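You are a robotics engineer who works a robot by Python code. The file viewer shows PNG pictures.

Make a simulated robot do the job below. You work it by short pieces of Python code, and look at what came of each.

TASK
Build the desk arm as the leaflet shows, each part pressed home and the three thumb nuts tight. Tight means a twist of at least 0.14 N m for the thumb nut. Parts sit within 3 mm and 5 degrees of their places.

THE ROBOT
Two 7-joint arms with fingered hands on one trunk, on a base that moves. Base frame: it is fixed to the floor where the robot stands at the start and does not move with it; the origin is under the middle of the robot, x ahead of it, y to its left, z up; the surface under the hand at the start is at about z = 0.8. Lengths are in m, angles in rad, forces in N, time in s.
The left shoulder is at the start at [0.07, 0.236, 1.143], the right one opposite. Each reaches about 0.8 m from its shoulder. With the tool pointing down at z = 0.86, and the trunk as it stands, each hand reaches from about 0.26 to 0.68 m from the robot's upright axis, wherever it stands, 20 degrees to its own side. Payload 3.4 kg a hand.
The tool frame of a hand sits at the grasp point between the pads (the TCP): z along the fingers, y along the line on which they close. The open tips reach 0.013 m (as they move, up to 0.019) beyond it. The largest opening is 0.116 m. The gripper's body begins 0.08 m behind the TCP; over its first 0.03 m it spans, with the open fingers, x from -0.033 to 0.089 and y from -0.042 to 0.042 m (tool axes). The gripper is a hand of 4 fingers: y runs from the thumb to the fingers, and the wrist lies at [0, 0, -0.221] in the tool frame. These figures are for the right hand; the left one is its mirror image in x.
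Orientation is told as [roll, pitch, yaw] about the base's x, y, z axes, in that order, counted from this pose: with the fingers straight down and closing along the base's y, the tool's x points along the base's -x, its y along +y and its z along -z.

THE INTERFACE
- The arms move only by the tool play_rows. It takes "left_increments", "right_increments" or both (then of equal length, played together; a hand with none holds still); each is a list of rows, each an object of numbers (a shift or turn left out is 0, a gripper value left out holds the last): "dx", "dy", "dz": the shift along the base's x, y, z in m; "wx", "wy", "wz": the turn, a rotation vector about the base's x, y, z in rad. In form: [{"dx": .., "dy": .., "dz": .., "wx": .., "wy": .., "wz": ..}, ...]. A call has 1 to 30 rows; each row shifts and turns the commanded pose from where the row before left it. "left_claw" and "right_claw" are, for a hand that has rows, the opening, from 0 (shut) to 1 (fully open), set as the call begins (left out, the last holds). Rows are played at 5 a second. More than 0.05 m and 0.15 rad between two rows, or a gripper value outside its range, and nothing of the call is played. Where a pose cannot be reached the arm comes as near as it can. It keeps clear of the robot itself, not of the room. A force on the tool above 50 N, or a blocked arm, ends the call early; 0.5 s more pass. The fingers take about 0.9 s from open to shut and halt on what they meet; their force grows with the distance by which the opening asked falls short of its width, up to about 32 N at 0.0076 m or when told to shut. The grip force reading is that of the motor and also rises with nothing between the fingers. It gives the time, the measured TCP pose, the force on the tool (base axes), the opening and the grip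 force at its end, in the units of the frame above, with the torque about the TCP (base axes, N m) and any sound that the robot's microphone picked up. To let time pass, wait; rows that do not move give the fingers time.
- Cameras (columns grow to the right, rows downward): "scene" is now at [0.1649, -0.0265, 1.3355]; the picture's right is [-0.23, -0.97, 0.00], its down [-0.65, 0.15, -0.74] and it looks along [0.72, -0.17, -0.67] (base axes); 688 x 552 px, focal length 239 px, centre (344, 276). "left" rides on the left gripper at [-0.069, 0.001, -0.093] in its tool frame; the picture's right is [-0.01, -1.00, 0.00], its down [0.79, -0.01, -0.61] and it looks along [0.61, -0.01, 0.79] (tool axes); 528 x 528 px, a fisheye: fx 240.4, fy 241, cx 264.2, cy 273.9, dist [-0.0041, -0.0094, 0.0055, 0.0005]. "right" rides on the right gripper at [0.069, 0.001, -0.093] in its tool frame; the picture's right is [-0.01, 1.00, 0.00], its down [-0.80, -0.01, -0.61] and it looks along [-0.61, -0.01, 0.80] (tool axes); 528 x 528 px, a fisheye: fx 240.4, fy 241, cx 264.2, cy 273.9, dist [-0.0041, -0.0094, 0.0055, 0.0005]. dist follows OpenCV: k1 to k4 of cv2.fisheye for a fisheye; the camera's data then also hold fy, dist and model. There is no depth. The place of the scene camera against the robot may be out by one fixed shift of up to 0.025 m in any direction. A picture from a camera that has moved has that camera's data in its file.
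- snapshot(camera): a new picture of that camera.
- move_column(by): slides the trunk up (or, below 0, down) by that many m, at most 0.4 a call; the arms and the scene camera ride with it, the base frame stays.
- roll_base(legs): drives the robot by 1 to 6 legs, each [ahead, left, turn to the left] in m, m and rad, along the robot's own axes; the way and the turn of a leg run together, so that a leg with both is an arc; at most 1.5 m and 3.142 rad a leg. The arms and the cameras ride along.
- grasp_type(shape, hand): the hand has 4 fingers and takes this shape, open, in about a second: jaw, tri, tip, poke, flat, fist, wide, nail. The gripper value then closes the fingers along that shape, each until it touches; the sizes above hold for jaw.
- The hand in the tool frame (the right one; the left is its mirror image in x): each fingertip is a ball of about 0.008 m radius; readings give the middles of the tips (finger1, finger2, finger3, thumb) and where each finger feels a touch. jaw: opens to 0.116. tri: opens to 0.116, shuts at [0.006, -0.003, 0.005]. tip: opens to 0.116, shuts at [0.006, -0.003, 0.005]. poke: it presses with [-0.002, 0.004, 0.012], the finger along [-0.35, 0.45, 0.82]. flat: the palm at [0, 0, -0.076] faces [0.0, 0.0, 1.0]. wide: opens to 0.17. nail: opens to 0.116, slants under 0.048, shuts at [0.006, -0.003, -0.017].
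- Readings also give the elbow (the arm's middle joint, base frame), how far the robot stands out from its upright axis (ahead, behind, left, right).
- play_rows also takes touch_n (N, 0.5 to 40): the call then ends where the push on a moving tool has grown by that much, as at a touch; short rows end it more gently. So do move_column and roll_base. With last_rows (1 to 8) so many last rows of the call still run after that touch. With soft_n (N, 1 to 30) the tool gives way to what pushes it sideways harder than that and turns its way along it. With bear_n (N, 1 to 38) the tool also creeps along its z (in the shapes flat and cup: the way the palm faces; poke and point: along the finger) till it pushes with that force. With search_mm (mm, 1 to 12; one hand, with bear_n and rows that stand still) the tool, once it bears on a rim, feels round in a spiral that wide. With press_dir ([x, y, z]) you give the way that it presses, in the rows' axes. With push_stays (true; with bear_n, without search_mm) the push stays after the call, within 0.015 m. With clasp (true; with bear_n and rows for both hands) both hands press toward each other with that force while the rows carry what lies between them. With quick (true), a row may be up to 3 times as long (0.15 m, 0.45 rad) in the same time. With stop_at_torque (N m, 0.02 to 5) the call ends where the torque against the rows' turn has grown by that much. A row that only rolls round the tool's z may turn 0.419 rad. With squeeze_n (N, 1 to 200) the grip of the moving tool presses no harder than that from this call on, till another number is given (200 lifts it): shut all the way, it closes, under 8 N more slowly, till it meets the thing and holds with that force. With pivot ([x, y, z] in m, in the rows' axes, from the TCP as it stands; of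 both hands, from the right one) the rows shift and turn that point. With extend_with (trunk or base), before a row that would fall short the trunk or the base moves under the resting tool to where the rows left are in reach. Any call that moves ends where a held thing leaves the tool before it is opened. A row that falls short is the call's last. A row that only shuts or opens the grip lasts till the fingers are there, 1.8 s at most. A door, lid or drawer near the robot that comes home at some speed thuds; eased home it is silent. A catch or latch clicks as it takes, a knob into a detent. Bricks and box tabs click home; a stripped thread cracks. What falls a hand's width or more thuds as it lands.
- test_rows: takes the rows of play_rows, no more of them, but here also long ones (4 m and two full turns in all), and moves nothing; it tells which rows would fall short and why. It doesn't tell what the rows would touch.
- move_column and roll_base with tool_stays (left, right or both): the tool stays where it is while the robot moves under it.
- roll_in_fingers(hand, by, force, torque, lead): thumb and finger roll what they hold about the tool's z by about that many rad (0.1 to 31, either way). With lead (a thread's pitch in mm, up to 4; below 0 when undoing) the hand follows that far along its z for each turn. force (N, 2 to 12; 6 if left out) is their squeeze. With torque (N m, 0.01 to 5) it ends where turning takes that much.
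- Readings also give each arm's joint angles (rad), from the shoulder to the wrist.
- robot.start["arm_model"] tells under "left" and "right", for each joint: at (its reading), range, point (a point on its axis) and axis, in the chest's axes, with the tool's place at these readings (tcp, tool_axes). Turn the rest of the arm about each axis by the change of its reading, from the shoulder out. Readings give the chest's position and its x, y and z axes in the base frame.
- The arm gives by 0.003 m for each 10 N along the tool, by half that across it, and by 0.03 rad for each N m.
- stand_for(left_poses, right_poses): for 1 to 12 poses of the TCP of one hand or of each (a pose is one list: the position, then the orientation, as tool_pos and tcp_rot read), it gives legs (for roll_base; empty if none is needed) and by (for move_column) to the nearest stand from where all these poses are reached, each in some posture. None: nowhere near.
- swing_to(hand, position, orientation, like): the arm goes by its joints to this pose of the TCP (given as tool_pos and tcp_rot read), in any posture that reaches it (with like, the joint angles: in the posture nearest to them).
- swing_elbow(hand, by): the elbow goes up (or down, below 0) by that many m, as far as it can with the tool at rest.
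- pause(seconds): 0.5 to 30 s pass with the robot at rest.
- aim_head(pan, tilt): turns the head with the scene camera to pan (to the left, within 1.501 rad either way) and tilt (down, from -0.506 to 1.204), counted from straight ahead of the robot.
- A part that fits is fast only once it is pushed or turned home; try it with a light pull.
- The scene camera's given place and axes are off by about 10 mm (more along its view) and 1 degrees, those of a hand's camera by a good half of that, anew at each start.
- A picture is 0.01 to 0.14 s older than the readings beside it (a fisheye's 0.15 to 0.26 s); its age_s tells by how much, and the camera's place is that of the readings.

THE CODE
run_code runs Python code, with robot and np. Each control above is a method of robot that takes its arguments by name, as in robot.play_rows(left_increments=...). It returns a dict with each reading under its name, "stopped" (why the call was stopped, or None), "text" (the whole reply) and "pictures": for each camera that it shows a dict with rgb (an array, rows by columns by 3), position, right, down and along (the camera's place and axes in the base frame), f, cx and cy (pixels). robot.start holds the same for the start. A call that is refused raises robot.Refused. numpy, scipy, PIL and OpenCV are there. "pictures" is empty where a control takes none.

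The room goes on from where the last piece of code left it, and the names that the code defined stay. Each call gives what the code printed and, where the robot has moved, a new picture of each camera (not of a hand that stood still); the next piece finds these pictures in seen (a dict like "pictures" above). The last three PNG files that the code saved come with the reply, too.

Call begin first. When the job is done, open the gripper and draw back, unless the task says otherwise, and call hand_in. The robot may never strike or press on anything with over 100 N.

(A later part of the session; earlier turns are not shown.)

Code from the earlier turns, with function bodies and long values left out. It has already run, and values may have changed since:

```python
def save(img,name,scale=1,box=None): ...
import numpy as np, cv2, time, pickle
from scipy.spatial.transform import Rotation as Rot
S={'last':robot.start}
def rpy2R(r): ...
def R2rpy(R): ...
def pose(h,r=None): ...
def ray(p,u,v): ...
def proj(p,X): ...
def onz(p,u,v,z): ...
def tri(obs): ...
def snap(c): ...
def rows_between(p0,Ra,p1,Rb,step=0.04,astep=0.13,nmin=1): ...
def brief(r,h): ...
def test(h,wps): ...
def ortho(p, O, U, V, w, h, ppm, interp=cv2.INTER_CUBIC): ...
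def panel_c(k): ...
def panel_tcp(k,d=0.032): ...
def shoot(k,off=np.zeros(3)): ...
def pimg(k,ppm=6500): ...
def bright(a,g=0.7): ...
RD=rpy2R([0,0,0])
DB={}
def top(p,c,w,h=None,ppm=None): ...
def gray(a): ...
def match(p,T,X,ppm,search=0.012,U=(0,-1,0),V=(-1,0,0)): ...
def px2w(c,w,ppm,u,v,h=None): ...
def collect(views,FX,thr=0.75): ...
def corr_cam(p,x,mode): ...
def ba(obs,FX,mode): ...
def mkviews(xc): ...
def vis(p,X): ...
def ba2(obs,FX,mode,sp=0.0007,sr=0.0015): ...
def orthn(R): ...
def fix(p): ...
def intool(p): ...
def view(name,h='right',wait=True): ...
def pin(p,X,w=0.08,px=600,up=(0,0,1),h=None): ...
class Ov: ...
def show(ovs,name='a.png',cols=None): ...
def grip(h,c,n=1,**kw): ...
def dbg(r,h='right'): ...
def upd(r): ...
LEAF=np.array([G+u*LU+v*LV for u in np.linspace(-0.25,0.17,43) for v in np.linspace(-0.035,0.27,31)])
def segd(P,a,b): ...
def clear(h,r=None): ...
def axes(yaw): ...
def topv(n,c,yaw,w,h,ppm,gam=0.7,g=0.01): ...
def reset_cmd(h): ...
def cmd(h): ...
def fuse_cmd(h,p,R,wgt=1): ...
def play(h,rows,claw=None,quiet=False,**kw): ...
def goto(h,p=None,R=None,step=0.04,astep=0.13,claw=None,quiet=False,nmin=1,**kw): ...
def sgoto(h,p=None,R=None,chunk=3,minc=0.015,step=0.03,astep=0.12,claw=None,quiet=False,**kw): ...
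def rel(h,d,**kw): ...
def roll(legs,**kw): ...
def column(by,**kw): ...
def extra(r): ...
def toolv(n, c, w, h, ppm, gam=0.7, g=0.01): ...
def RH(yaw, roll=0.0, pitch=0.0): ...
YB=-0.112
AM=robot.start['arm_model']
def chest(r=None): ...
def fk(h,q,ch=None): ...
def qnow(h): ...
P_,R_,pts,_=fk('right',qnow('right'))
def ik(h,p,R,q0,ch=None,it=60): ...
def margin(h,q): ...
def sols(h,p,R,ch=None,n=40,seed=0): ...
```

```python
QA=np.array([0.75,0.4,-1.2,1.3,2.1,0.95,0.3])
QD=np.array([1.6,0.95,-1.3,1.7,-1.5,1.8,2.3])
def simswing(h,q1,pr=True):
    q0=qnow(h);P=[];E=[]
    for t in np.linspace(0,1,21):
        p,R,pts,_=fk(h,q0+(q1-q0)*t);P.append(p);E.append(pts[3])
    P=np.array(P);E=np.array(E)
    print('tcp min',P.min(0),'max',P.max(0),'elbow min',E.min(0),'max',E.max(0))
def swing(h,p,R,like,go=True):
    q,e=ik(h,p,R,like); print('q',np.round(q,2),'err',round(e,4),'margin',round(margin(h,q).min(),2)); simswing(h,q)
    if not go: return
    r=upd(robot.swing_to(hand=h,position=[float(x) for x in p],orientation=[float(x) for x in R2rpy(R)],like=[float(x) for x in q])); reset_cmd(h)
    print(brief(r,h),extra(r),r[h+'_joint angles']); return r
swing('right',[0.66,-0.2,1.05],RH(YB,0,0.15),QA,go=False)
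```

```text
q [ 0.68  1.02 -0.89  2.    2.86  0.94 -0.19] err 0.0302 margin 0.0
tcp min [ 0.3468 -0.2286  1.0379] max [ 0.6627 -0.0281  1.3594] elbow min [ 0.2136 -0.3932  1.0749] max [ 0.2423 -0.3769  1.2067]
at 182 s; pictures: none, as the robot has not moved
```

```python
QB=np.array([1.0,0.4,-1.7,1.3,-0.6,-1.15,-2.55])
fB,rB_=axes(YB);O=np.array([0.7104,-0.0409,0])
def A(r,z,d=0): return O+r*rB_+d*fB+[0,0,z]
keyp={'post':(A(0,0.9),0),'postup':(A(0,0.97,-0.03),0),'pin':(A(0,0.84,-0.03),0),'white':(A(0.016,0.975,-0.02),0.26),'blue':(A(0.03,1.03,-0.03),0.26),'black':(A(0.09,1.02,-0.04),1.83),'claw':(A(0.145,0.98,-0.06),0)}
def best(h,p,R,like,ch):
    bq=None
    for d in np.linspace(-0.9,0.9,7):
        q,e=ik(h,p,R,like+d*np.array([0.5,0,-1,0,0.5,0,0]),ch)
        if e<3e-4 and (bq is None or margin(h,q).min()>margin(h,bq).min()): bq=q
    return bq
for cz in [1.19,1.28]:
  for bx,by in [(0.03,0.08),(0.03,0.16)]:
    ch=(np.array([bx,by,cz]),np.eye(3));print(ch[0])
    for k,(p,ro) in keyp.items():
        s=''
        for like in [QA,QB]:
            q=best('right',p,RH(YB,ro),like+np.r_[np.zeros(6),ro],ch)
            s+='   '+('None' if q is None else f"{np.round(q,1)} m={margin('right',q).min():.2f}")
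        print(k,s)
```

```text
[0.03 0.08 1.19]
post    [ 0.7  0.3 -1.2  1.2  2.2  1.   0.3] m=0.68   [ 1.2  0.3 -1.9  1.2 -0.5 -1.2 -2.5] m=0.49
postup    [ 0.5  0.3 -0.9  1.6  2.2  0.9 -0.1] m=0.63   [ 1.5  0.4 -2.1  1.6 -0.2 -1.4 -2.5] m=0.43
pin    [ 0.6  0.3 -1.3  1.1  2.   1.   0.5] m=0.67   [ 1.   0.2 -2.   1.1 -0.6 -1.3 -2.4] m=0.58
white    [ 0.4  0.3 -0.7  1.6  2.2  0.8  0. ] m=0.66   [ 1.3  0.5 -1.9  1.6 -0.4 -1.3 -2.4] m=0.60
blue    [ 0.3  0.2 -0.5  1.8  2.3  0.8 -0.3] m=0.53   [ 1.4  0.6 -1.9  1.8 -0.3 -1.3 -2.5] m=0.50
black    [ 0.2  0.4 -0.4  1.9  2.4  0.7  1.3] m=0.43   [ 1.2  0.9 -1.7  1.9 -0.5 -1.2 -1. ] m=0.64
claw    [ 0.2  0.7 -0.5  1.9  2.3  0.7 -0.1] m=0.53   [ 1.4  1.  -2.   1.9 -0.6 -1.2 -2.6] m=0.43
[0.03 0.16 1.19]
post    [ 0.5  0.5 -0.9  1.3  2.1  0.8  0.3] m=0.79   [ 1.2  0.5 -2.   1.3 -0.5 -1.2 -2.4] m=0.58
postup    [ 0.2  0.3 -0.5  1.7  2.2  0.6 -0.3] m=0.64   [ 1.3  0.7 -2.   1.7 -0.5 -1.2 -2.6] m=0.41
pin    [ 0.6  0.5 -1.2  1.2  2.   0.9  0.6] m=0.82   [ 0.9  0.5 -1.8  1.2 -0.8 -1.1 -2.4] m=0.59
white    [ 0.3  0.3 -0.4  1.7  2.3  0.6 -0.1] m=0.59   [ 1.4  0.7 -2.   1.7 -0.5 -1.2 -2.3] m=0.59
blue    [ 0.4  0.5 -0.5  1.8  2.5  0.8 -0.1] m=0.35   [ 1.5  0.9 -1.9  1.8 -0.4 -1.2 -2.4] m=0.57
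black    [ 0.4  0.9 -0.7  1.9  2.5  0.8  1.8] m=0.33   [ 1.2  1.1 -1.7  1.9 -0.5 -1.  -0.9] m=0.62
claw    [ 0.3  1.  -0.7  1.9  2.3  0.7  0.3] m=0.52   [ 1.4  1.2 -2.1  1.9 -0.7 -1.1 -2.4] m=0.48
[0.03 0.08 1.28]
post    [ 0.8  0.1 -1.5  0.7  2.1  1.   0.8] m=0.49   [ 0.8  0.1 -1.6  0.7 -1.  -1.  -2.4] m=0.50
postup    [ 0.6  0.3 -1.2  1.3  2.1  1.   0.3] m=0.72   [ 1.1  0.3 -2.   1.3 -0.5 -1.3 -2.5] m=0.51
pin    None   None
white    [ 0.5  0.3 -1.   1.3  2.   0.9  0.5] m=0.72   [ 1.   0.4 -1.7  1.3 -0.7 -1.2 -2.3] m=0.67
blue    [ 0.3  0.3 -0.7  1.5  2.1  0.8  0.2] m=0.70   [ 1.2  0.5 -2.   1.5 -0.5 -1.3 -2.3] m=0.61
black    [ 0.3  0.5 -0.7  1.6  2.1  0.7  1.8] m=0.76   [ 0.8  0.7 -1.5  1.6 -0.8 -1.1 -0.9] m=0.87
claw    [ 0.2  0.6 -0.6  1.6  2.   0.7  0.3] m=0.88   [ 1.   0.8 -1.8  1.6 -0.8 -1.2 -2.5] m=0.52
[0.03 0.16 1.28]
post    [ 0.8  0.3 -1.5  0.8  2.1  0.9  0.8] m=0.73   [ 0.9  0.3 -1.8  0.8 -0.8 -1.  -2.2] m=0.72
postup    [ 0.5  0.5 -0.9  1.4  2.   0.8  0.3] m=0.84   [ 1.2  0.5 -2.   1.4 -0.6 -1.2 -2.4] m=0.55
pin    [ 0.6  0.1 -1.   0.5  1.4  0.9  1.1] m=0.43   [ 0.6  0.1 -1.2  0.5 -1.5 -0.9 -2.1] m=0.43
white    [ 0.5  0.5 -0.9  1.4  2.   0.8  0.6] m=0.83   [ 1.   0.6 -1.8  1.4 -0.7 -1.1 -2.2] m=0.76
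blue    [ 0.2  0.4 -0.4  1.6  2.1  0.6  0.1] m=0.74   [ 1.1  0.8 -1.7  1.6 -0.6 -1.1 -2.4] m=0.64
black    [ 0.1  0.5 -0.4  1.7  2.1  0.5  1.8] m=0.75   [ 0.4  0.8 -0.9  1.7 -0.9 -0.8 -1. ] m=0.85
claw    [ 0.1  0.8 -0.6  1.6  1.9  0.6  0.5] m=0.92   [ 1.   1.  -1.8  1.6 -0.9 -1.1 -2.3] m=0.68
at 182 s; pictures: none, as the robot has not moved
```

```python
roll([[0,0.05,0]])
QB=np.array([1.3,0.8,-1.9,1.7,-0.5,-1.1,-2.4])
swing('right',[0.64,-0.15,1.02],RH(YB,0,0.1),QB,go=False)
```

```text
base [0.028, 0.128, -0.001] None right_touch: [[0.0191, 0.0266, 0.0045], [-0.0189, 0.0258, 0.0045], [-0.0183, -0.0259, 0.0038], [0.0185, -0.025, 0.0037]]
q [ 1.48  1.11 -1.95  2.02 -0.35 -1.08 -2.75] err 0.0 margin 0.25
tcp min [ 0.4845 -0.1801  1.02  ] max [0.6519 0.0274 1.0782] elbow min [ 0.2329 -0.344   1.1653] max [ 0.2412 -0.3385  1.2069]
at 184 s; pictures: scene, right, left
```

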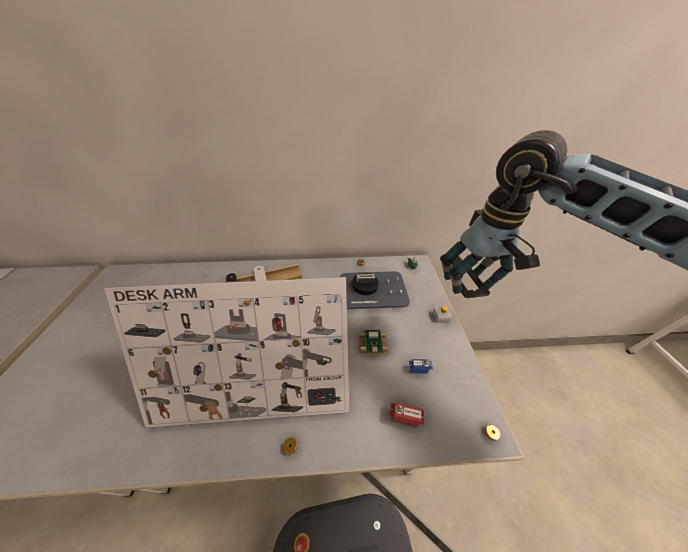

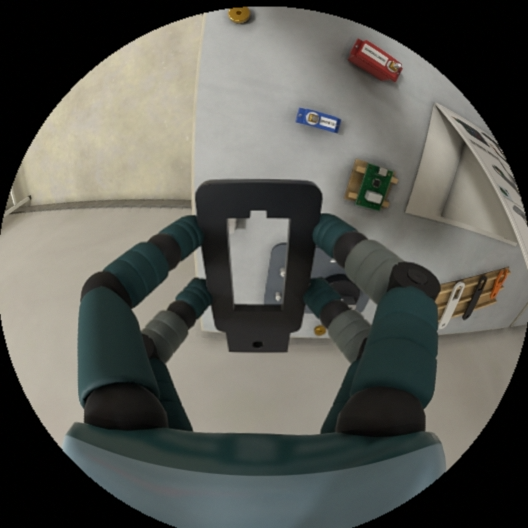

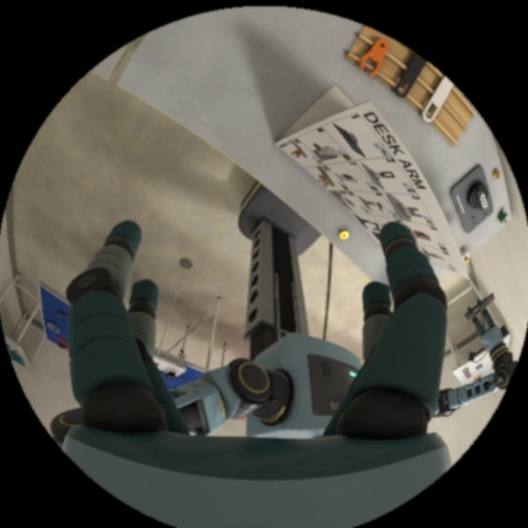

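```python
def simswing(h,q1):
    q0=qnow(h);P=[];E=[];dm=1;da=1
    for t in np.linspace(0,1,31):
        p,R,pts,_=fk(h,q0+(q1-q0)*t);P.append(p);E.append(pts[3])
        dm=min(dm,segd(LEAF,p,pts[5]),segd(LEAF,pts[3],pts[5])); da=min(da,segd(ASM,p,pts[5]))
    P=np.array(P);E=np.array(E)
    print('tcp min',P.min(0),'max',P.max(0),'leaf',round(dm,3),'asm',round(da,3)); return dm,da
ASM=np.array([A(0,0.85)])
sgoto('right',[0.47,-0.36,1.04],RD,quiet=True)
swing('right',[0.66,-0.33,1.02],RH(YB,0.3,0.1),QB,go=False)
```

```text
q [ 1.46  1.39 -1.9   1.71 -0.66 -0.54 -2.14] err 0.0 margin 0.67
tcp min [ 0.4663 -0.36    1.0086] max [ 0.6686 -0.2358  1.0401] leaf 0.323 asm 0.27
at 187 s; pictures: scene, right
```

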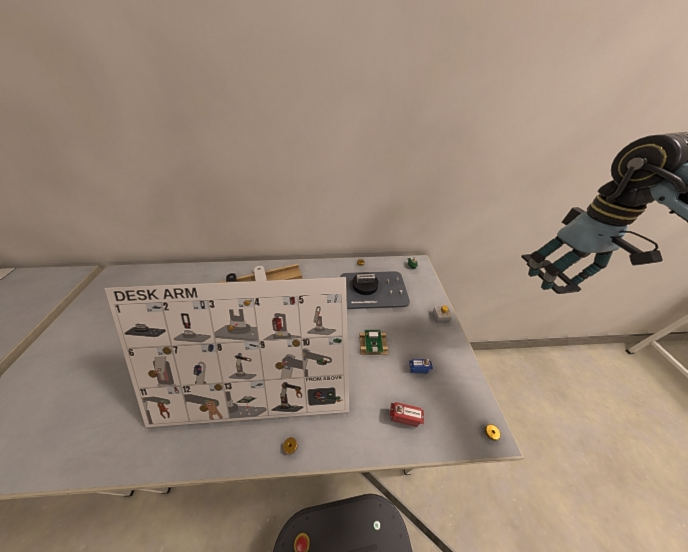

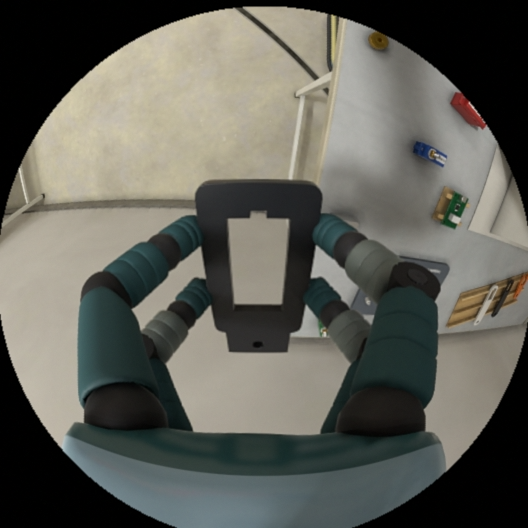

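```python
swing('right',[0.66,-0.33,1.02],RH(YB,0.3,0.1),QB)
sgoto('right',A(0.02,0.99,-0.03),RH(YB))
print(qnow('right'))
sgoto('right',A(0.0,0.955,-0.005),RH(YB))
p=view('p1')
show([toolv('p1',[-0.015,0,0.0022],0.08,0.13,6500,0.6),topv('p1',O+[0,0,0.8525],YB,0.10,0.10,8000)])
```

```text
q [ 1.46  1.39 -1.9   1.71 -0.66 -0.54 -2.14] err 0.0 margin 0.67
tcp min [ 0.4663 -0.36    1.0086] max [ 0.6686 -0.2358  1.0401] leaf 0.323 asm 0.27
Traceback (most recent call last):
  File "code37", line 2, in <module>
    swing('right',[0.66,-0.33,1.02],RH(YB,0.3,0.1),QB)
    ~~~~~^^^^^^^^^^^^^^^^^^^^^^^^^^^^^^^^^^^^^^^^^^^^^
  File "code33", line 13, in swing
    r=upd(robot.swing_to(hand=h,position=[float(x) for x in p],orientation=[float(x) for x in R2rpy(R)],like=[float(x) for x in q])); reset_cmd(h)
          ~~~~~~~~~~~~~~^^^^^^^^^^^^^^^^^^^^^^^^^^^^^^^^^^^^^^^^^^^^^^^^^^^^^^^^^^^^^^^^^^^^^^^^^^^^^^^^^^^^^^^^^^^^^^^^^^^^^^^^^^^
Refused: it found no way there; nothing moved
at 187 s; pictures: scene
```

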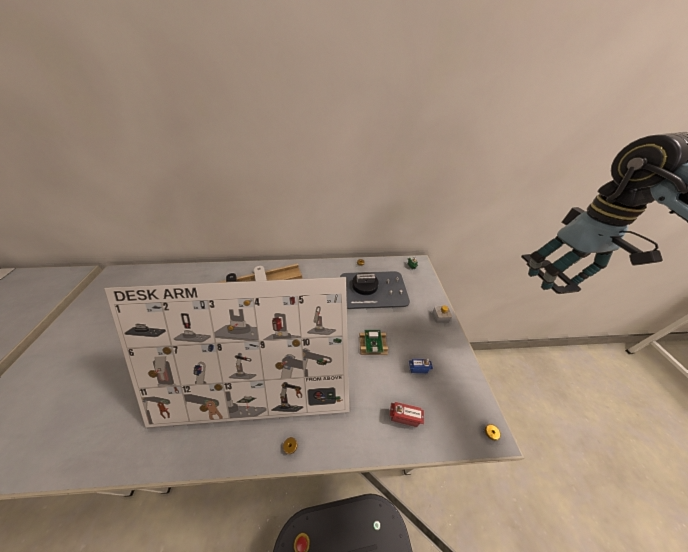

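```python
sgoto('right',None,rpy2R([0,0,1.6]),quiet=True,chunk=7)
sgoto('right',None,rpy2R([0,0,3.1]),chunk=7); print(qnow('right'))
def joint_rows(h,q1,n):
    q0=qnow(h);ps=[fk(h,q0+(q1-q0)*t)[:2] for t in np.linspace(0,1,n+1)];rows=[]
    for (a,Ra),(b,Rb) in zip(ps[:-1],ps[1:]): rows+=rows_between(a,Ra,b,Rb,0.05,0.15)
    return rows
q1,e=ik('right',[0.66,-0.33,1.02],RH(YB,0.3,0.1),QB)
rows=joint_rows('right',q1,24);print(len(rows))
t=robot.test_rows(right_increments=rows[:30]);print(t)
```

```text
t=194.8 right p=[0.4689, -0.3575, 1.0395] rpy=[-0.002, 0.0, 3.102] F=[-0.2, -0.6, 0.6] M=[0.05, 0.0, 0.02] w=0.0461 g=20.1 stop=None right_touch: [[0.0184, 0.0263, 0.0037], [-0.0191, 0.0258, 0.0042], [-0.0198, -0.0261, 0.0041], [0.0177, -0.0242, 0.0042]] | right zturn: [4.363, -1.571] {'up': 0.376, 'fore': 0.403, 'hand': 0.361, 'cam': 0.399, 'ez': 0.324, 'wz': 0.404}
[ 1.51   1.408 -1.295  1.55  -1.585  1.784 -1.396]
24
{'stopped': None, 'text': 'every row is in reach\nright fingertips at the last pose, as now bent (base frame): [[0.666, -0.366, 1.027], [0.663, -0.354, 0.991], [0.671, -0.295, 1.01], [0.674, -0.308, 1.045]]', 'every row is in reach': '', 'right fingertips at the last pose, as now bent (base frame)': [[0.666, -0.366, 1.027], [0.663, -0.354, 0.991], [0.671, -0.295, 1.01], [0.674, -0.308, 1.045]], 'pictures': {}}
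at 195 s; pictures: scene, right
```

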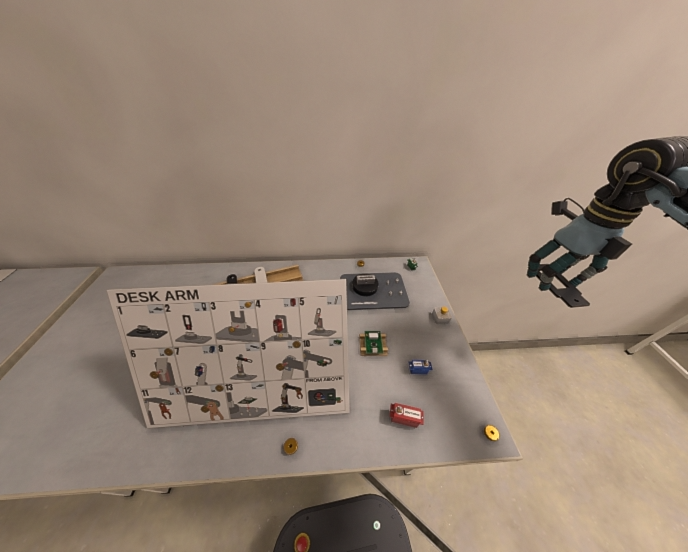

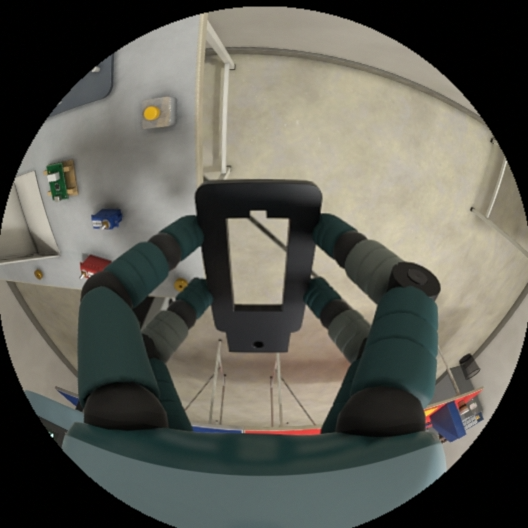

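```python
try:
    swing('right',[0.66,-0.33,1.02],RH(YB,0.3,0.1),QB)
except robot.Refused as e:
    print('refused',e); play('right',rows)
print(qnow('right'))
```

```text
q [ 1.45  1.37 -1.9   1.69 -0.68 -0.55 -2.12] err 0.0 margin 0.67
tcp min [ 0.4651 -0.3587  1.0084] max [ 0.6686 -0.2345  1.0408] leaf 0.322 asm 0.268
refused it found no way there; nothing moved
t=200.2 right p=[0.663, -0.3287, 1.0193] rpy=[-1.241, 1.254, 1.776] F=[0.5, -0.3, -0.2] M=[0.0, 0.0, -0.03] w=0.0459 g=19.6 stop=None right_touch: [[0.0196, 0.0259, 0.0042], [-0.0196, 0.0256, 0.0044], [-0.0189, -0.0257, 0.0041], [0.0183, -0.0255, 0.0047]] | right zturn: [5.236, -1.047]
[ 1.693  1.349 -2.189  1.686 -0.709 -0.579 -2.03 ]
at 200 s; pictures: scene, right
```

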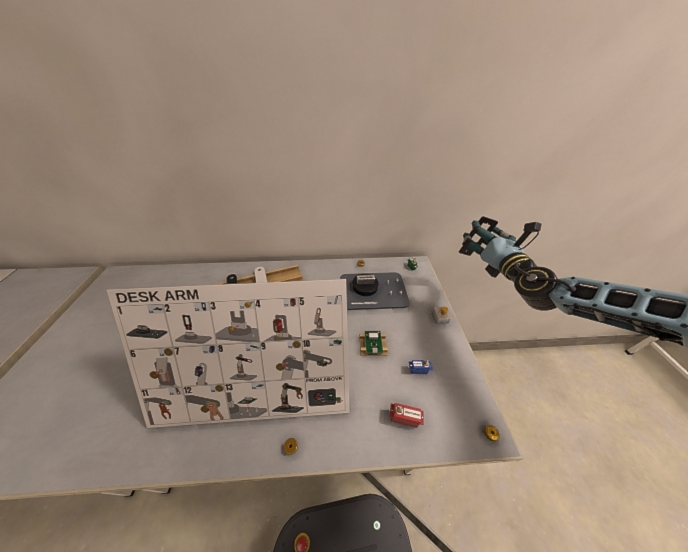

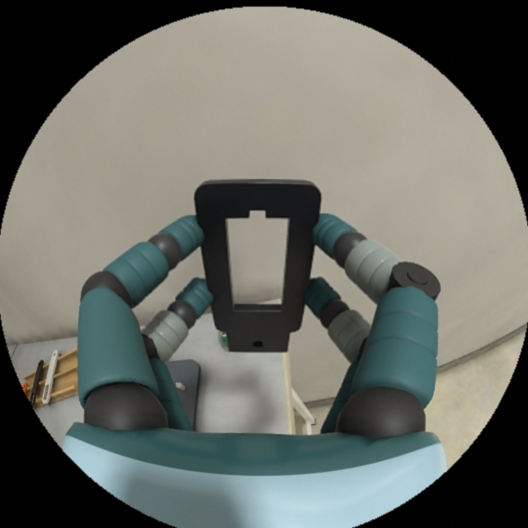

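```python
sgoto('right',A(0.06,0.99,-0.02),RH(YB))
print(qnow('right'))
sgoto('right',A(0.0,0.955,0.02),RH(YB),quiet=True); view('p0')
sgoto('right',A(0.0,0.94,-0.005),RH(YB))
p=view('p1')
show([toolv('p1',[-0.015,0,0.0022],0.08,0.13,5500,0.6),topv('p0',O+[0,0,0.8525],YB,0.10,0.12,6000),topv('p1',O+[0,0,0.8525],YB,0.10,0.12,6000)])
```

```text
t=204.2 right p=[0.6838, -0.0975, 0.9912] rpy=[-0.239, 1.57, 2.79] F=[-0.6, -0.3, -0.4] M=[0.0, 0.01, -0.01] w=0.0458 g=20.3 stop=None right_touch: [[0.0188, 0.026, 0.004], [-0.0187, 0.0256, 0.0047], [-0.0186, -0.0277, 0.0048], [0.018, -0.0259, 0.0046]] | right zturn: [6.283, -0.698] {'up': 0.319, 'fore': 0.079, 'hand': 0.079, 'cam': 0.146, 'ez': 0.291, 'wz': 0.135}
[ 1.492  0.761 -2.115  1.735 -0.415 -1.225 -2.52 ]
t=206.6 right p=[0.7064, -0.0396, 0.9406] rpy=[-0.391, 1.569, 2.64] F=[-0.2, 0.2, -1.2] M=[0.01, -0.04, 0.01] w=0.0458 g=20.8 stop=None right_touch: [[0.0196, 0.0259, 0.004], [-0.02, 0.0246, 0.0042], [-0.0187, -0.0276, 0.0049], [0.0184, -0.026, 0.0046]] | right zturn: [6.283, -0.873] {'up': 0.247, 'fore': 0.038, 'hand': 0.038, 'cam': 0.13, 'ez': 0.254, 'wz': 0.085}
at 207 s; pictures: scene, right, a.png
```

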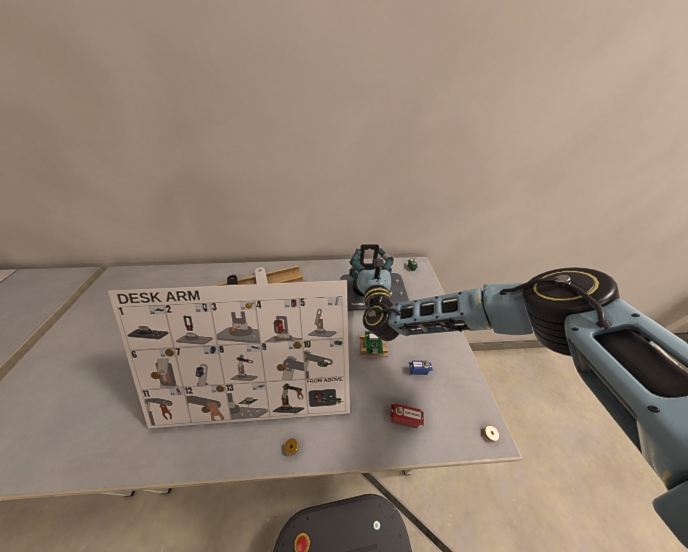

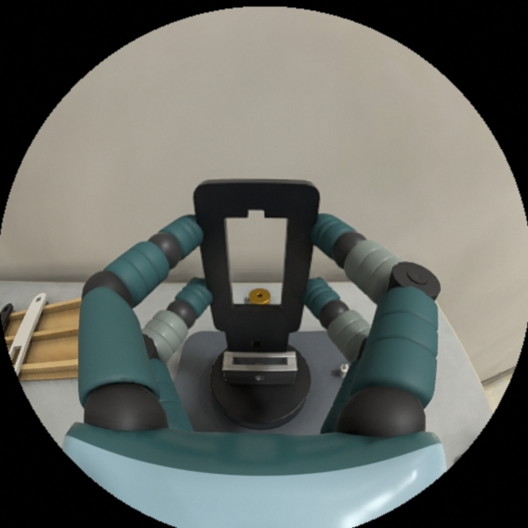

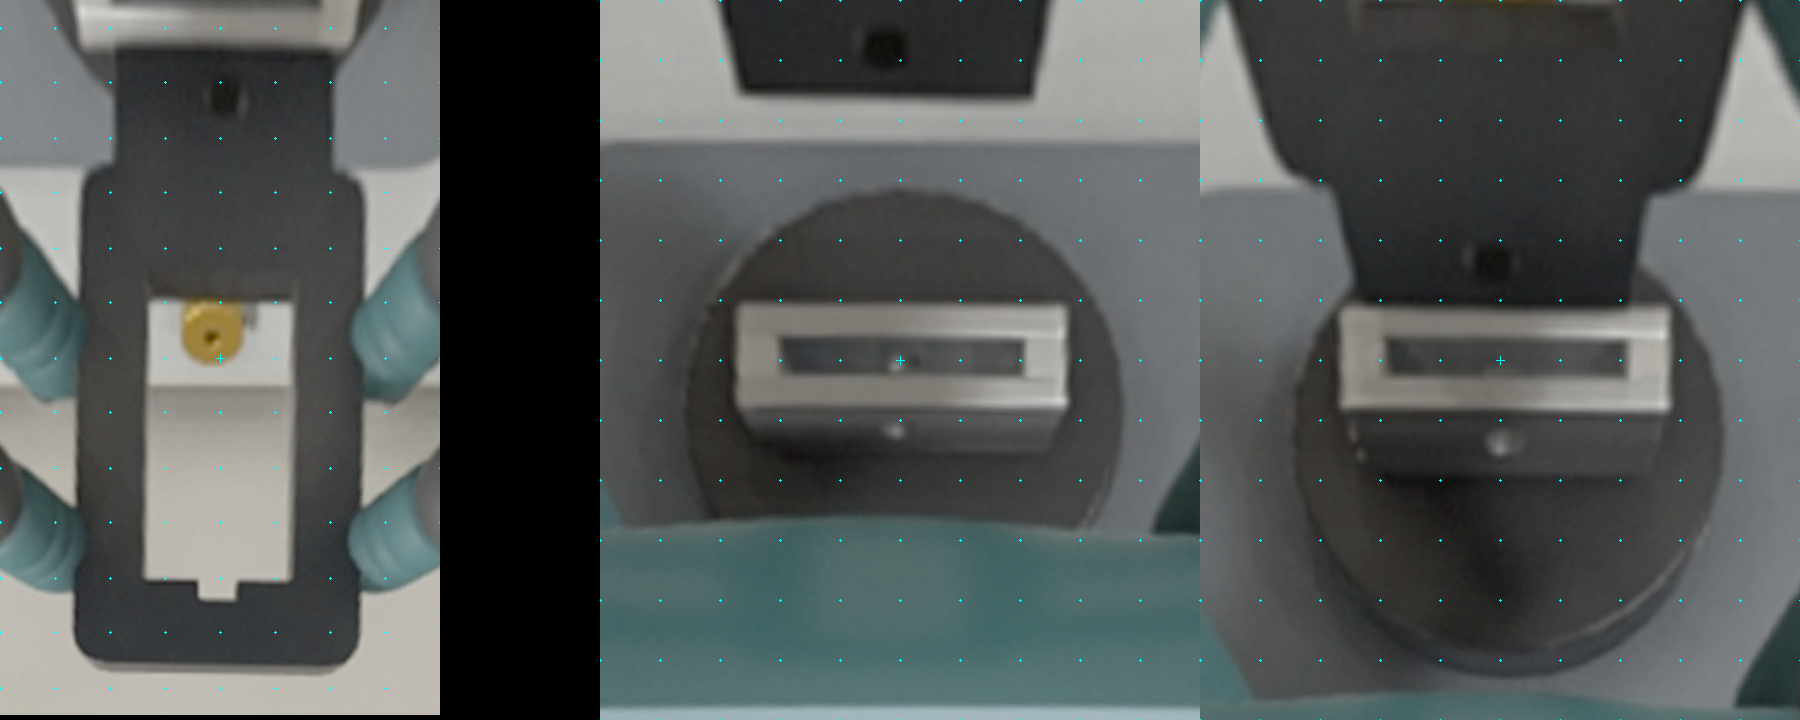

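```python
def aim(p,T,X,Rt):
    """command pose that puts tool point T at X with tool rotation Rt, judged from view p (taken at the present command)"""
    cp,cR=cmd(p['hand']); 
    dR=Rt@p['fR'].T; Pt=np.asarray(X)-Rt@np.asarray(T)
    return cp+(Pt-p['fp']),dR@cR
def FM(h='right',t=0.6):
    r=upd(robot.pause(seconds=t)); F=np.array(r[h+'_mean force']); return F
def fa(F): return np.round([F@rB_,F@fB,F[2]],1)
def pa(h='right'):
    d=pose(h)[0]-O; return np.round([d@rB_,d@fB,d[2]],4)
Tpost=np.array([-0.0715,-0.0009,0.0047])
P1,R1=aim(DB['p1'],Tpost,A(0.0010,0.8525+0.004,0.0004),RH(YB,-0.013))
goto('right',P1,R1,step=0.005,quiet=True); p=view('p2'); print(pa(),fa(FM()))
o=pin(p,A(0,0.8525),0.07,700); 
Xc=p['fp']+p['fR']@Tpost; print('tab',(Xc-O)@rB_,(Xc-O)@fB,Xc[2])
r=rel('right',[0,0,-0.010],step=0.001,touch_n=3); print(pa(),fa(FM()))
p=view('p3');show([o,pin(p,A(0,0.8525),0.07,700)])
```

```text
[-0.0007 -0.0055  0.9264] [-0.  -0.5 -0.4]
tab 0.0005000612702564936 -0.0003426125432886557 0.8557649603541849
t=211.4 right p=[0.7061, -0.0417, 0.9237] rpy=[1.865, 1.551, -1.389] F=[0.7, 0.1, 0.0] M=[0.0, -0.04, 0.0] w=0.0458 g=19.8 stop=stopped in row 9 (right hand): the force on the tool changed by as much as was asked; the commanded pose now lies on the row's line, as far along as the tool got right_touch: [[0.0192, 0.0256, 0.0043], [-0.0188, 0.0252, 0.0045], [-0.0188, -0.0272, 0.0051], [0.0187, -0.026, 0.0045]] | right zturn: [6.109, -0.873]
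[ 0.0013 -0.0042  0.9237] [ 0.2  0.4 -0.2]
at 213 s; pictures: scene, right, a.png
```

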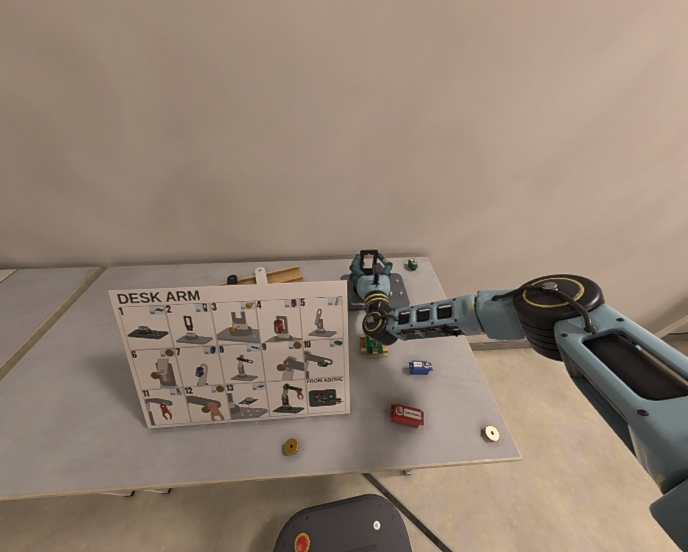

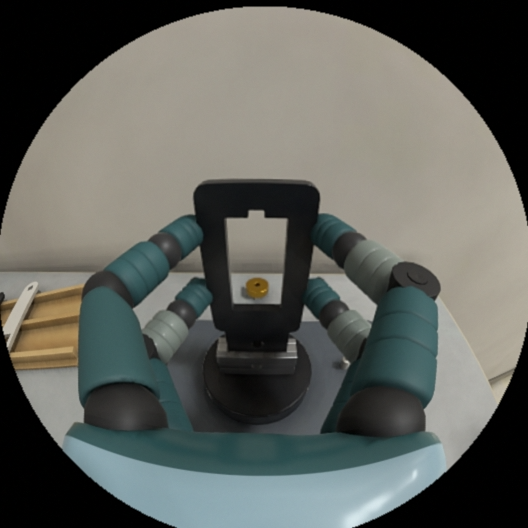

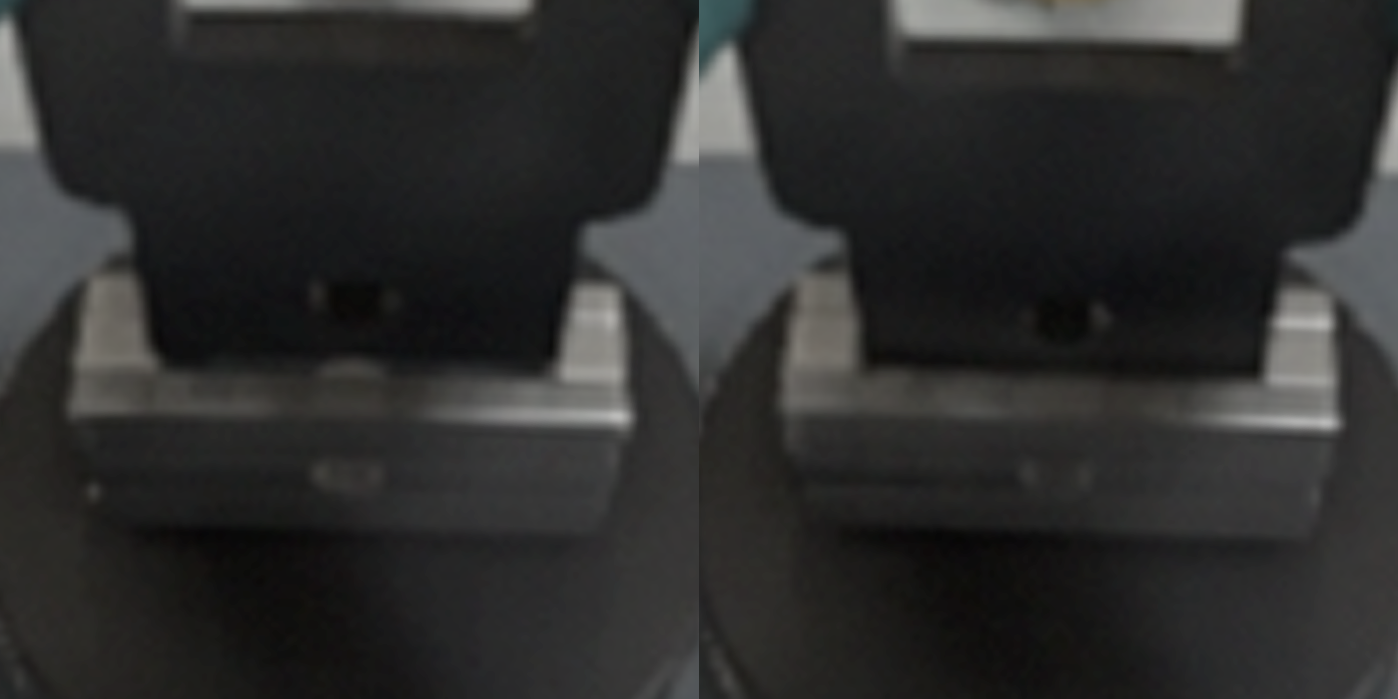

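```python
r=play('right',[{}]*3,bear_n=10,search_mm=2.5,press_dir=[0,0,-1]); print(pa(),fa(FM()))
p=view('p4');show([pin(p,A(0,0.8525),0.07,600),toolv('p4',[-0.015,0,0.0022],0.08,0.11,5500,0.6)])
```

```text
t=231.0 right p=[0.7056, -0.0395, 0.9022] rpy=[2.117, 1.549, -1.14] F=[1.9, -0.1, 5.7] M=[-0.1, -0.05, -0.04] w=0.0463 g=20.0 stop=None left_mean force: [0.0, -0.02, 0.01] | right_mean force: [1.17, 0.73, 4.09] | right_touch: [[0.0191, 0.0261, 0.0038], [-0.0193, 0.0256, 0.0042], [-0.0183, -0.0259, 0.0032], [0.019, -0.0264, 0.0039]] | right zturn: [5.934, -0.873] | the right tool went since the first touch: [-0.0002, 0.0001, -0.0002]
[-0.0009 -0.0049  0.9022] [-0.6  1.5  7.4]
at 232 s; pictures: scene, right, a.png
```

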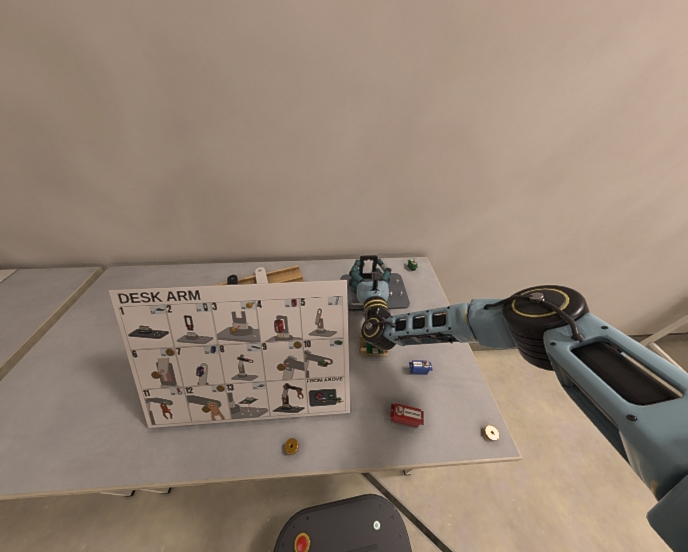

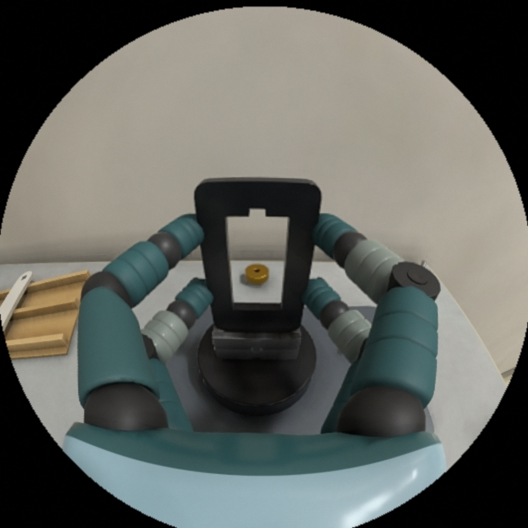

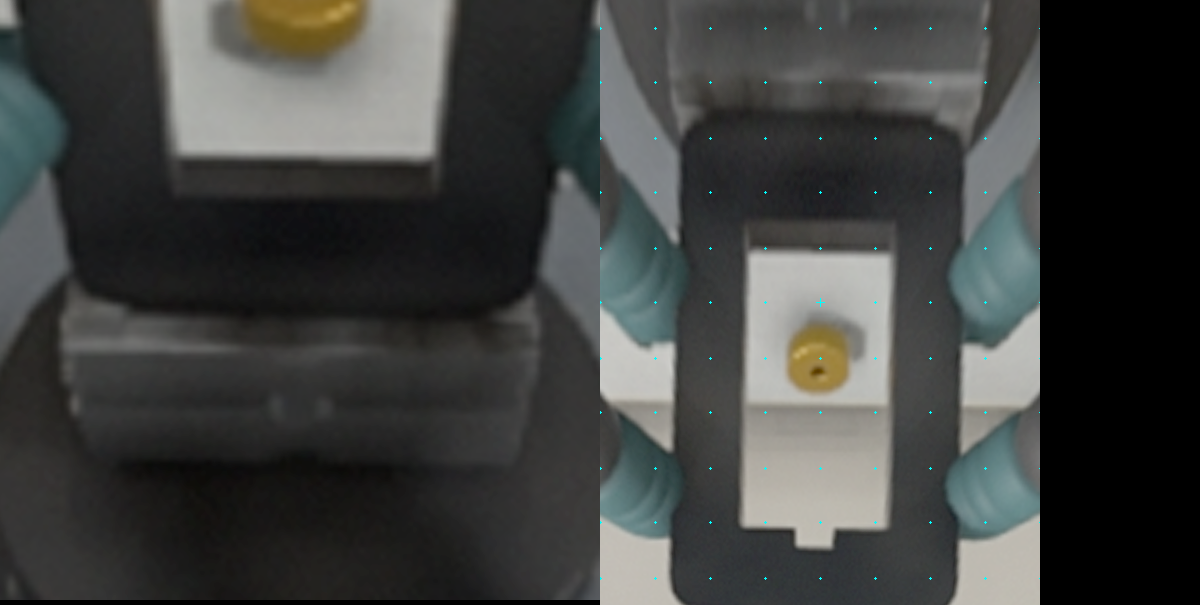

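```python
r=play('right',[{}]*8,bear_n=18,press_dir=[0,0,-1]); print(pa(),fa(FM()))
rel('right',[0,0,0.0012],quiet=True); print(pa(),fa(FM()))
grip('right',0.65,n=2,quiet=True)
sgoto('right',cmd('right')[0]-0.05*fB,RH(YB),quiet=True,step=0.015)
view('q1')
sgoto('right',A(0.03,0.89,-0.06),RH(YB),claw=1.0); view('q2')
def front(n,r,z,d,w,h,ppm,gam=0.7,g=0.01):
    o=Ov(DB[n],A(r,z,d),rB_,[0,0,-1],w,h,ppm,gam); return o.grid(g) if g else o
show([front(n,0,0.88,-0.0025,0.09,0.14,6000,0.6) for n in ['q1','q2']])
```

```text
t=234.1 right p=[0.707, -0.04, 0.9007] rpy=[2.277, 1.543, -0.978] F=[1.0, 0.9, 18.0] M=[-0.1, -0.07, 0.01] w=0.0463 g=19.9 stop=None left_mean force: [0.06, -0.26, -0.22] | right_mean force: [0.99, 1.14, 15.4] | right_touch: [[0.0188, 0.0261, 0.0042], [-0.0181, 0.0258, 0.0041], [-0.019, -0.0258, 0.0037], [0.0191, -0.0262, 0.0045]] | right zturn: [5.934, -0.873]
[-0.0005 -0.0035  0.9007] [-1.4  0.2 17.9]
[-0.0006 -0.0036  0.9009] [-1.   0.4 14.8]
cmd off [-0.0012  0.0002 -0.0075]
t=242.5 right p=[0.6476, -0.0635, 0.8887] rpy=[-2.358, 1.564, 0.672] F=[0.2, -0.6, 1.1] M=[-0.01, -0.03, 0.0] w=0.1157 g=0.1 stop=None right zturn: [5.934, -0.873] {'up': 0.276, 'fore': 0.053, 'hand': 0.053, 'cam': 0.128, 'ez': 0.224, 'wz': 0.032}
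at 243 s; pictures: scene, right, a.png
```

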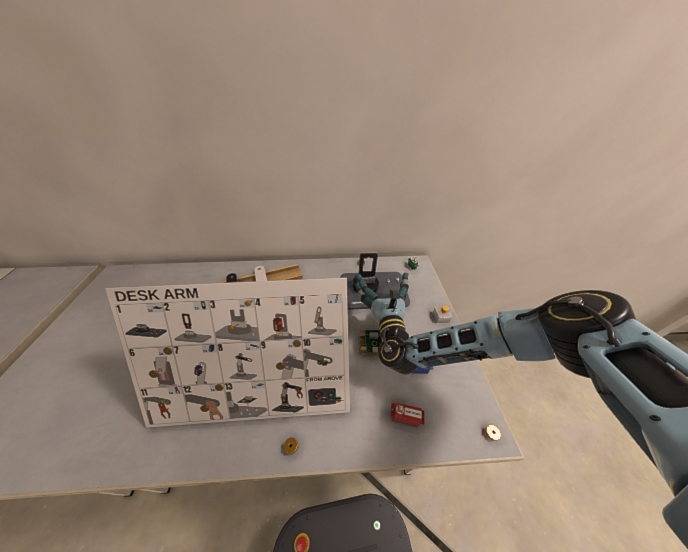

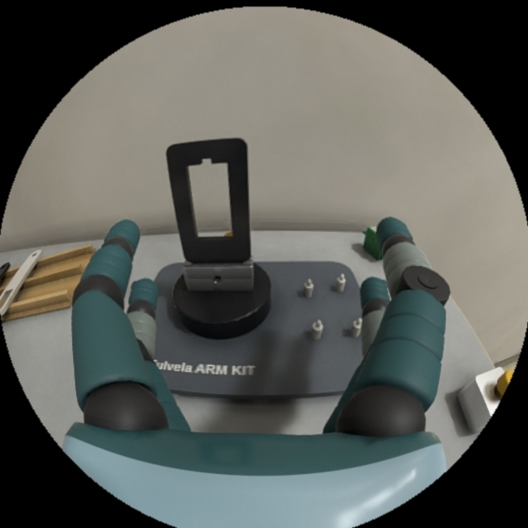

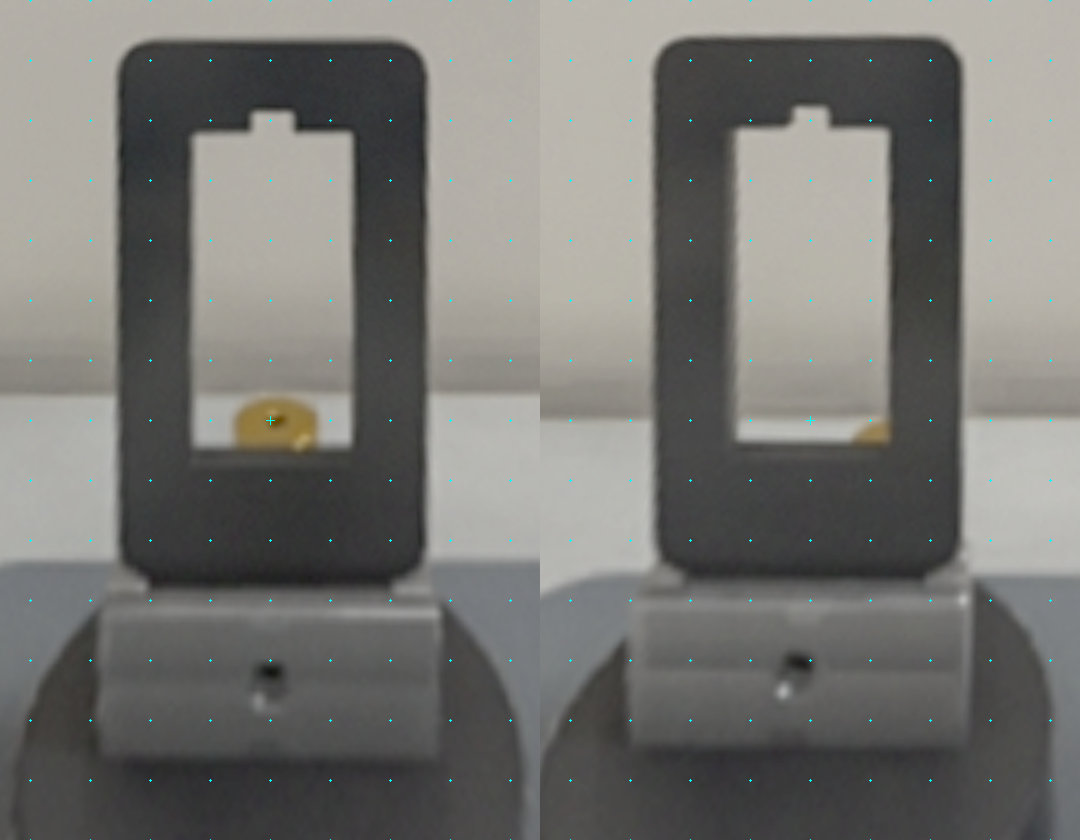

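```python
def reorient(h,p1,R1,like,go=True,n=None):
    """straight line in position; orientation follows the joint-linear path to the IK solution near like"""
    q1,e=ik(h,p1,R1,like);q0=qnow(h);p0,Ra=cmd(h)
    print('q1',np.round(q1,2),'err',round(e,4))
    assert e<0.003
    N=40;Rs=[fk(h,q0+(q1-q0)*t)[1] for t in np.linspace(0,1,N+1)]
    e0=Rot.from_matrix(Ra@Rs[0].T).as_rotvec();e1=Rot.from_matrix(R1@Rs[-1].T).as_rotvec()
    Rs=[Rot.from_rotvec(e0*(1-t)+e1*t).as_matrix()@R for t,R in zip(np.linspace(0,1,N+1),Rs)]
    ps=[p0+(np.asarray(p1)-p0)*t for t in np.linspace(0,1,N+1)]
    dm=min(segd(LEAF,p,p-0.25*R[:,2]) for p,R in zip(ps,Rs));da=min(segd(ASM,p,p-0.25*R[:,2]) for p,R in zip(ps,Rs));wz=min((p-0.25*R[:,2])[2] for p,R in zip(ps,Rs))
    trows=[rows_between(ps[i],Rs[i],ps[i+2],Rs[i+2],10,10)[0] for i in range(0,N,2)]
    t=robot.test_rows(**{h+'_increments':trows})['text'].split('\n')[0]
    print('leaf',round(dm,3),'asm',round(da,3),'wrist z',round(wz,3),t)
    if not go: return
    assert 'every row is in reach' in t and dm>0.12 and da>0.12
    rows=[]
    for i in range(N): rows+=rows_between(ps[i],Rs[i],ps[i+1],Rs[i+1],0.04,0.14)
    r=play(h,rows); print(qnow(h)); return r
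ASM=np.array([A(0,z) for z in np.arange(0.83,0.95,0.02)])
sgoto('right',A(0.10,0.98,-0.08),RH(YB),quiet=True)
sgoto('right',[0.64,-0.27,1.0],RH(YB),quiet=True)
QDB=np.array([1.4,1.0,-1.2,1.6,1.5,-1.7,-1.2])
reorient('right',[0.55,-0.26,0.98],rpy2R([0,-0.25,0]),QDB)
```

```text
q1 [ 1.27  1.25 -1.2   1.69  1.39 -1.43 -1.16] err 0.0
leaf 0.19 asm 0.25 wrist z 1.0 every row is in reach
t=256.3 right p=[0.5494, -0.2585, 0.9798] rpy=[-0.003, -0.25, 0.002] F=[0.7, -0.2, 0.0] M=[0.04, 0.0, -0.02] w=0.1157 g=0.0 stop=None right zturn: [4.014, -1.745]
[ 1.379  1.272 -1.325  1.71   1.414 -1.41  -1.138]
at 256 s; pictures: scene, right
```

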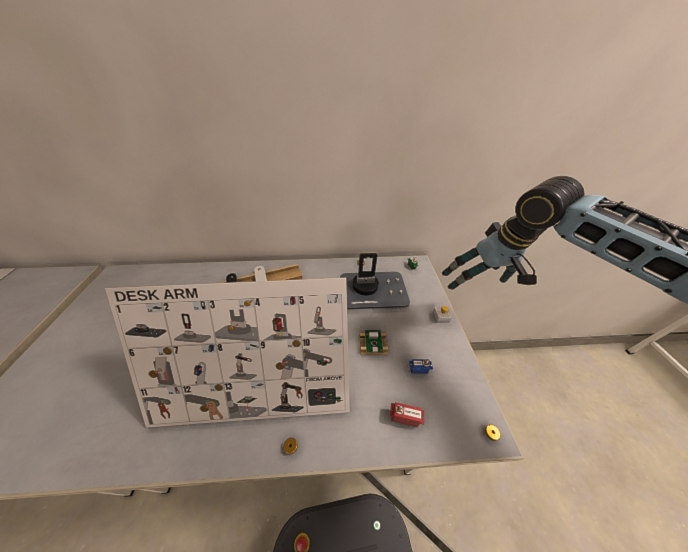

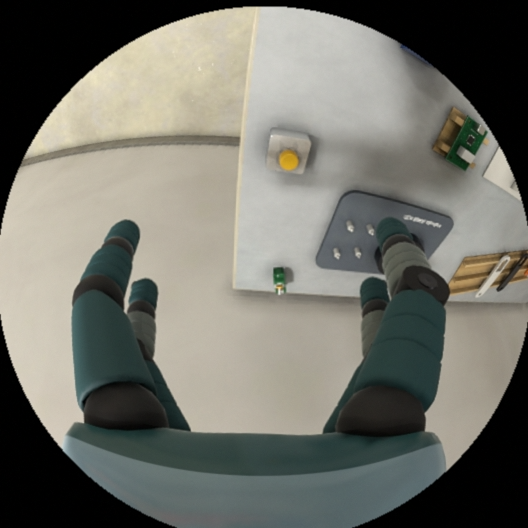

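```python
TH=0.25; Rp=rpy2R([0,-TH,0])
sgoto('right',[0.61,-0.24,0.90],Rp,quiet=True); view('n1')
sgoto('right',[0.53,-0.24,0.86],Rp,quiet=True); view('n2')
sgoto('right',[0.555,-0.24,0.87],Rp); view('n3')
ovs=[pin(DB[n],[0.565,-0.24,0.84],0.07,500,up=(1,0,0.5)) for n in ['n1','n2','n3','v3']]
show(ovs,cols=4)
```

```text
t=260.9 right p=[0.5526, -0.2406, 0.8702] rpy=[0.003, -0.246, 0.001] F=[0.8, -0.8, 0.2] M=[-0.02, -0.01, -0.03] w=0.1157 g=0.1 stop=None right zturn: [4.014, -1.92] {'up': 0.37, 'fore': 0.244, 'hand': 0.243, 'cam': 0.279, 'ez': 0.274, 'wz': 0.229}
at 261 s; pictures: scene, right, a.png
```

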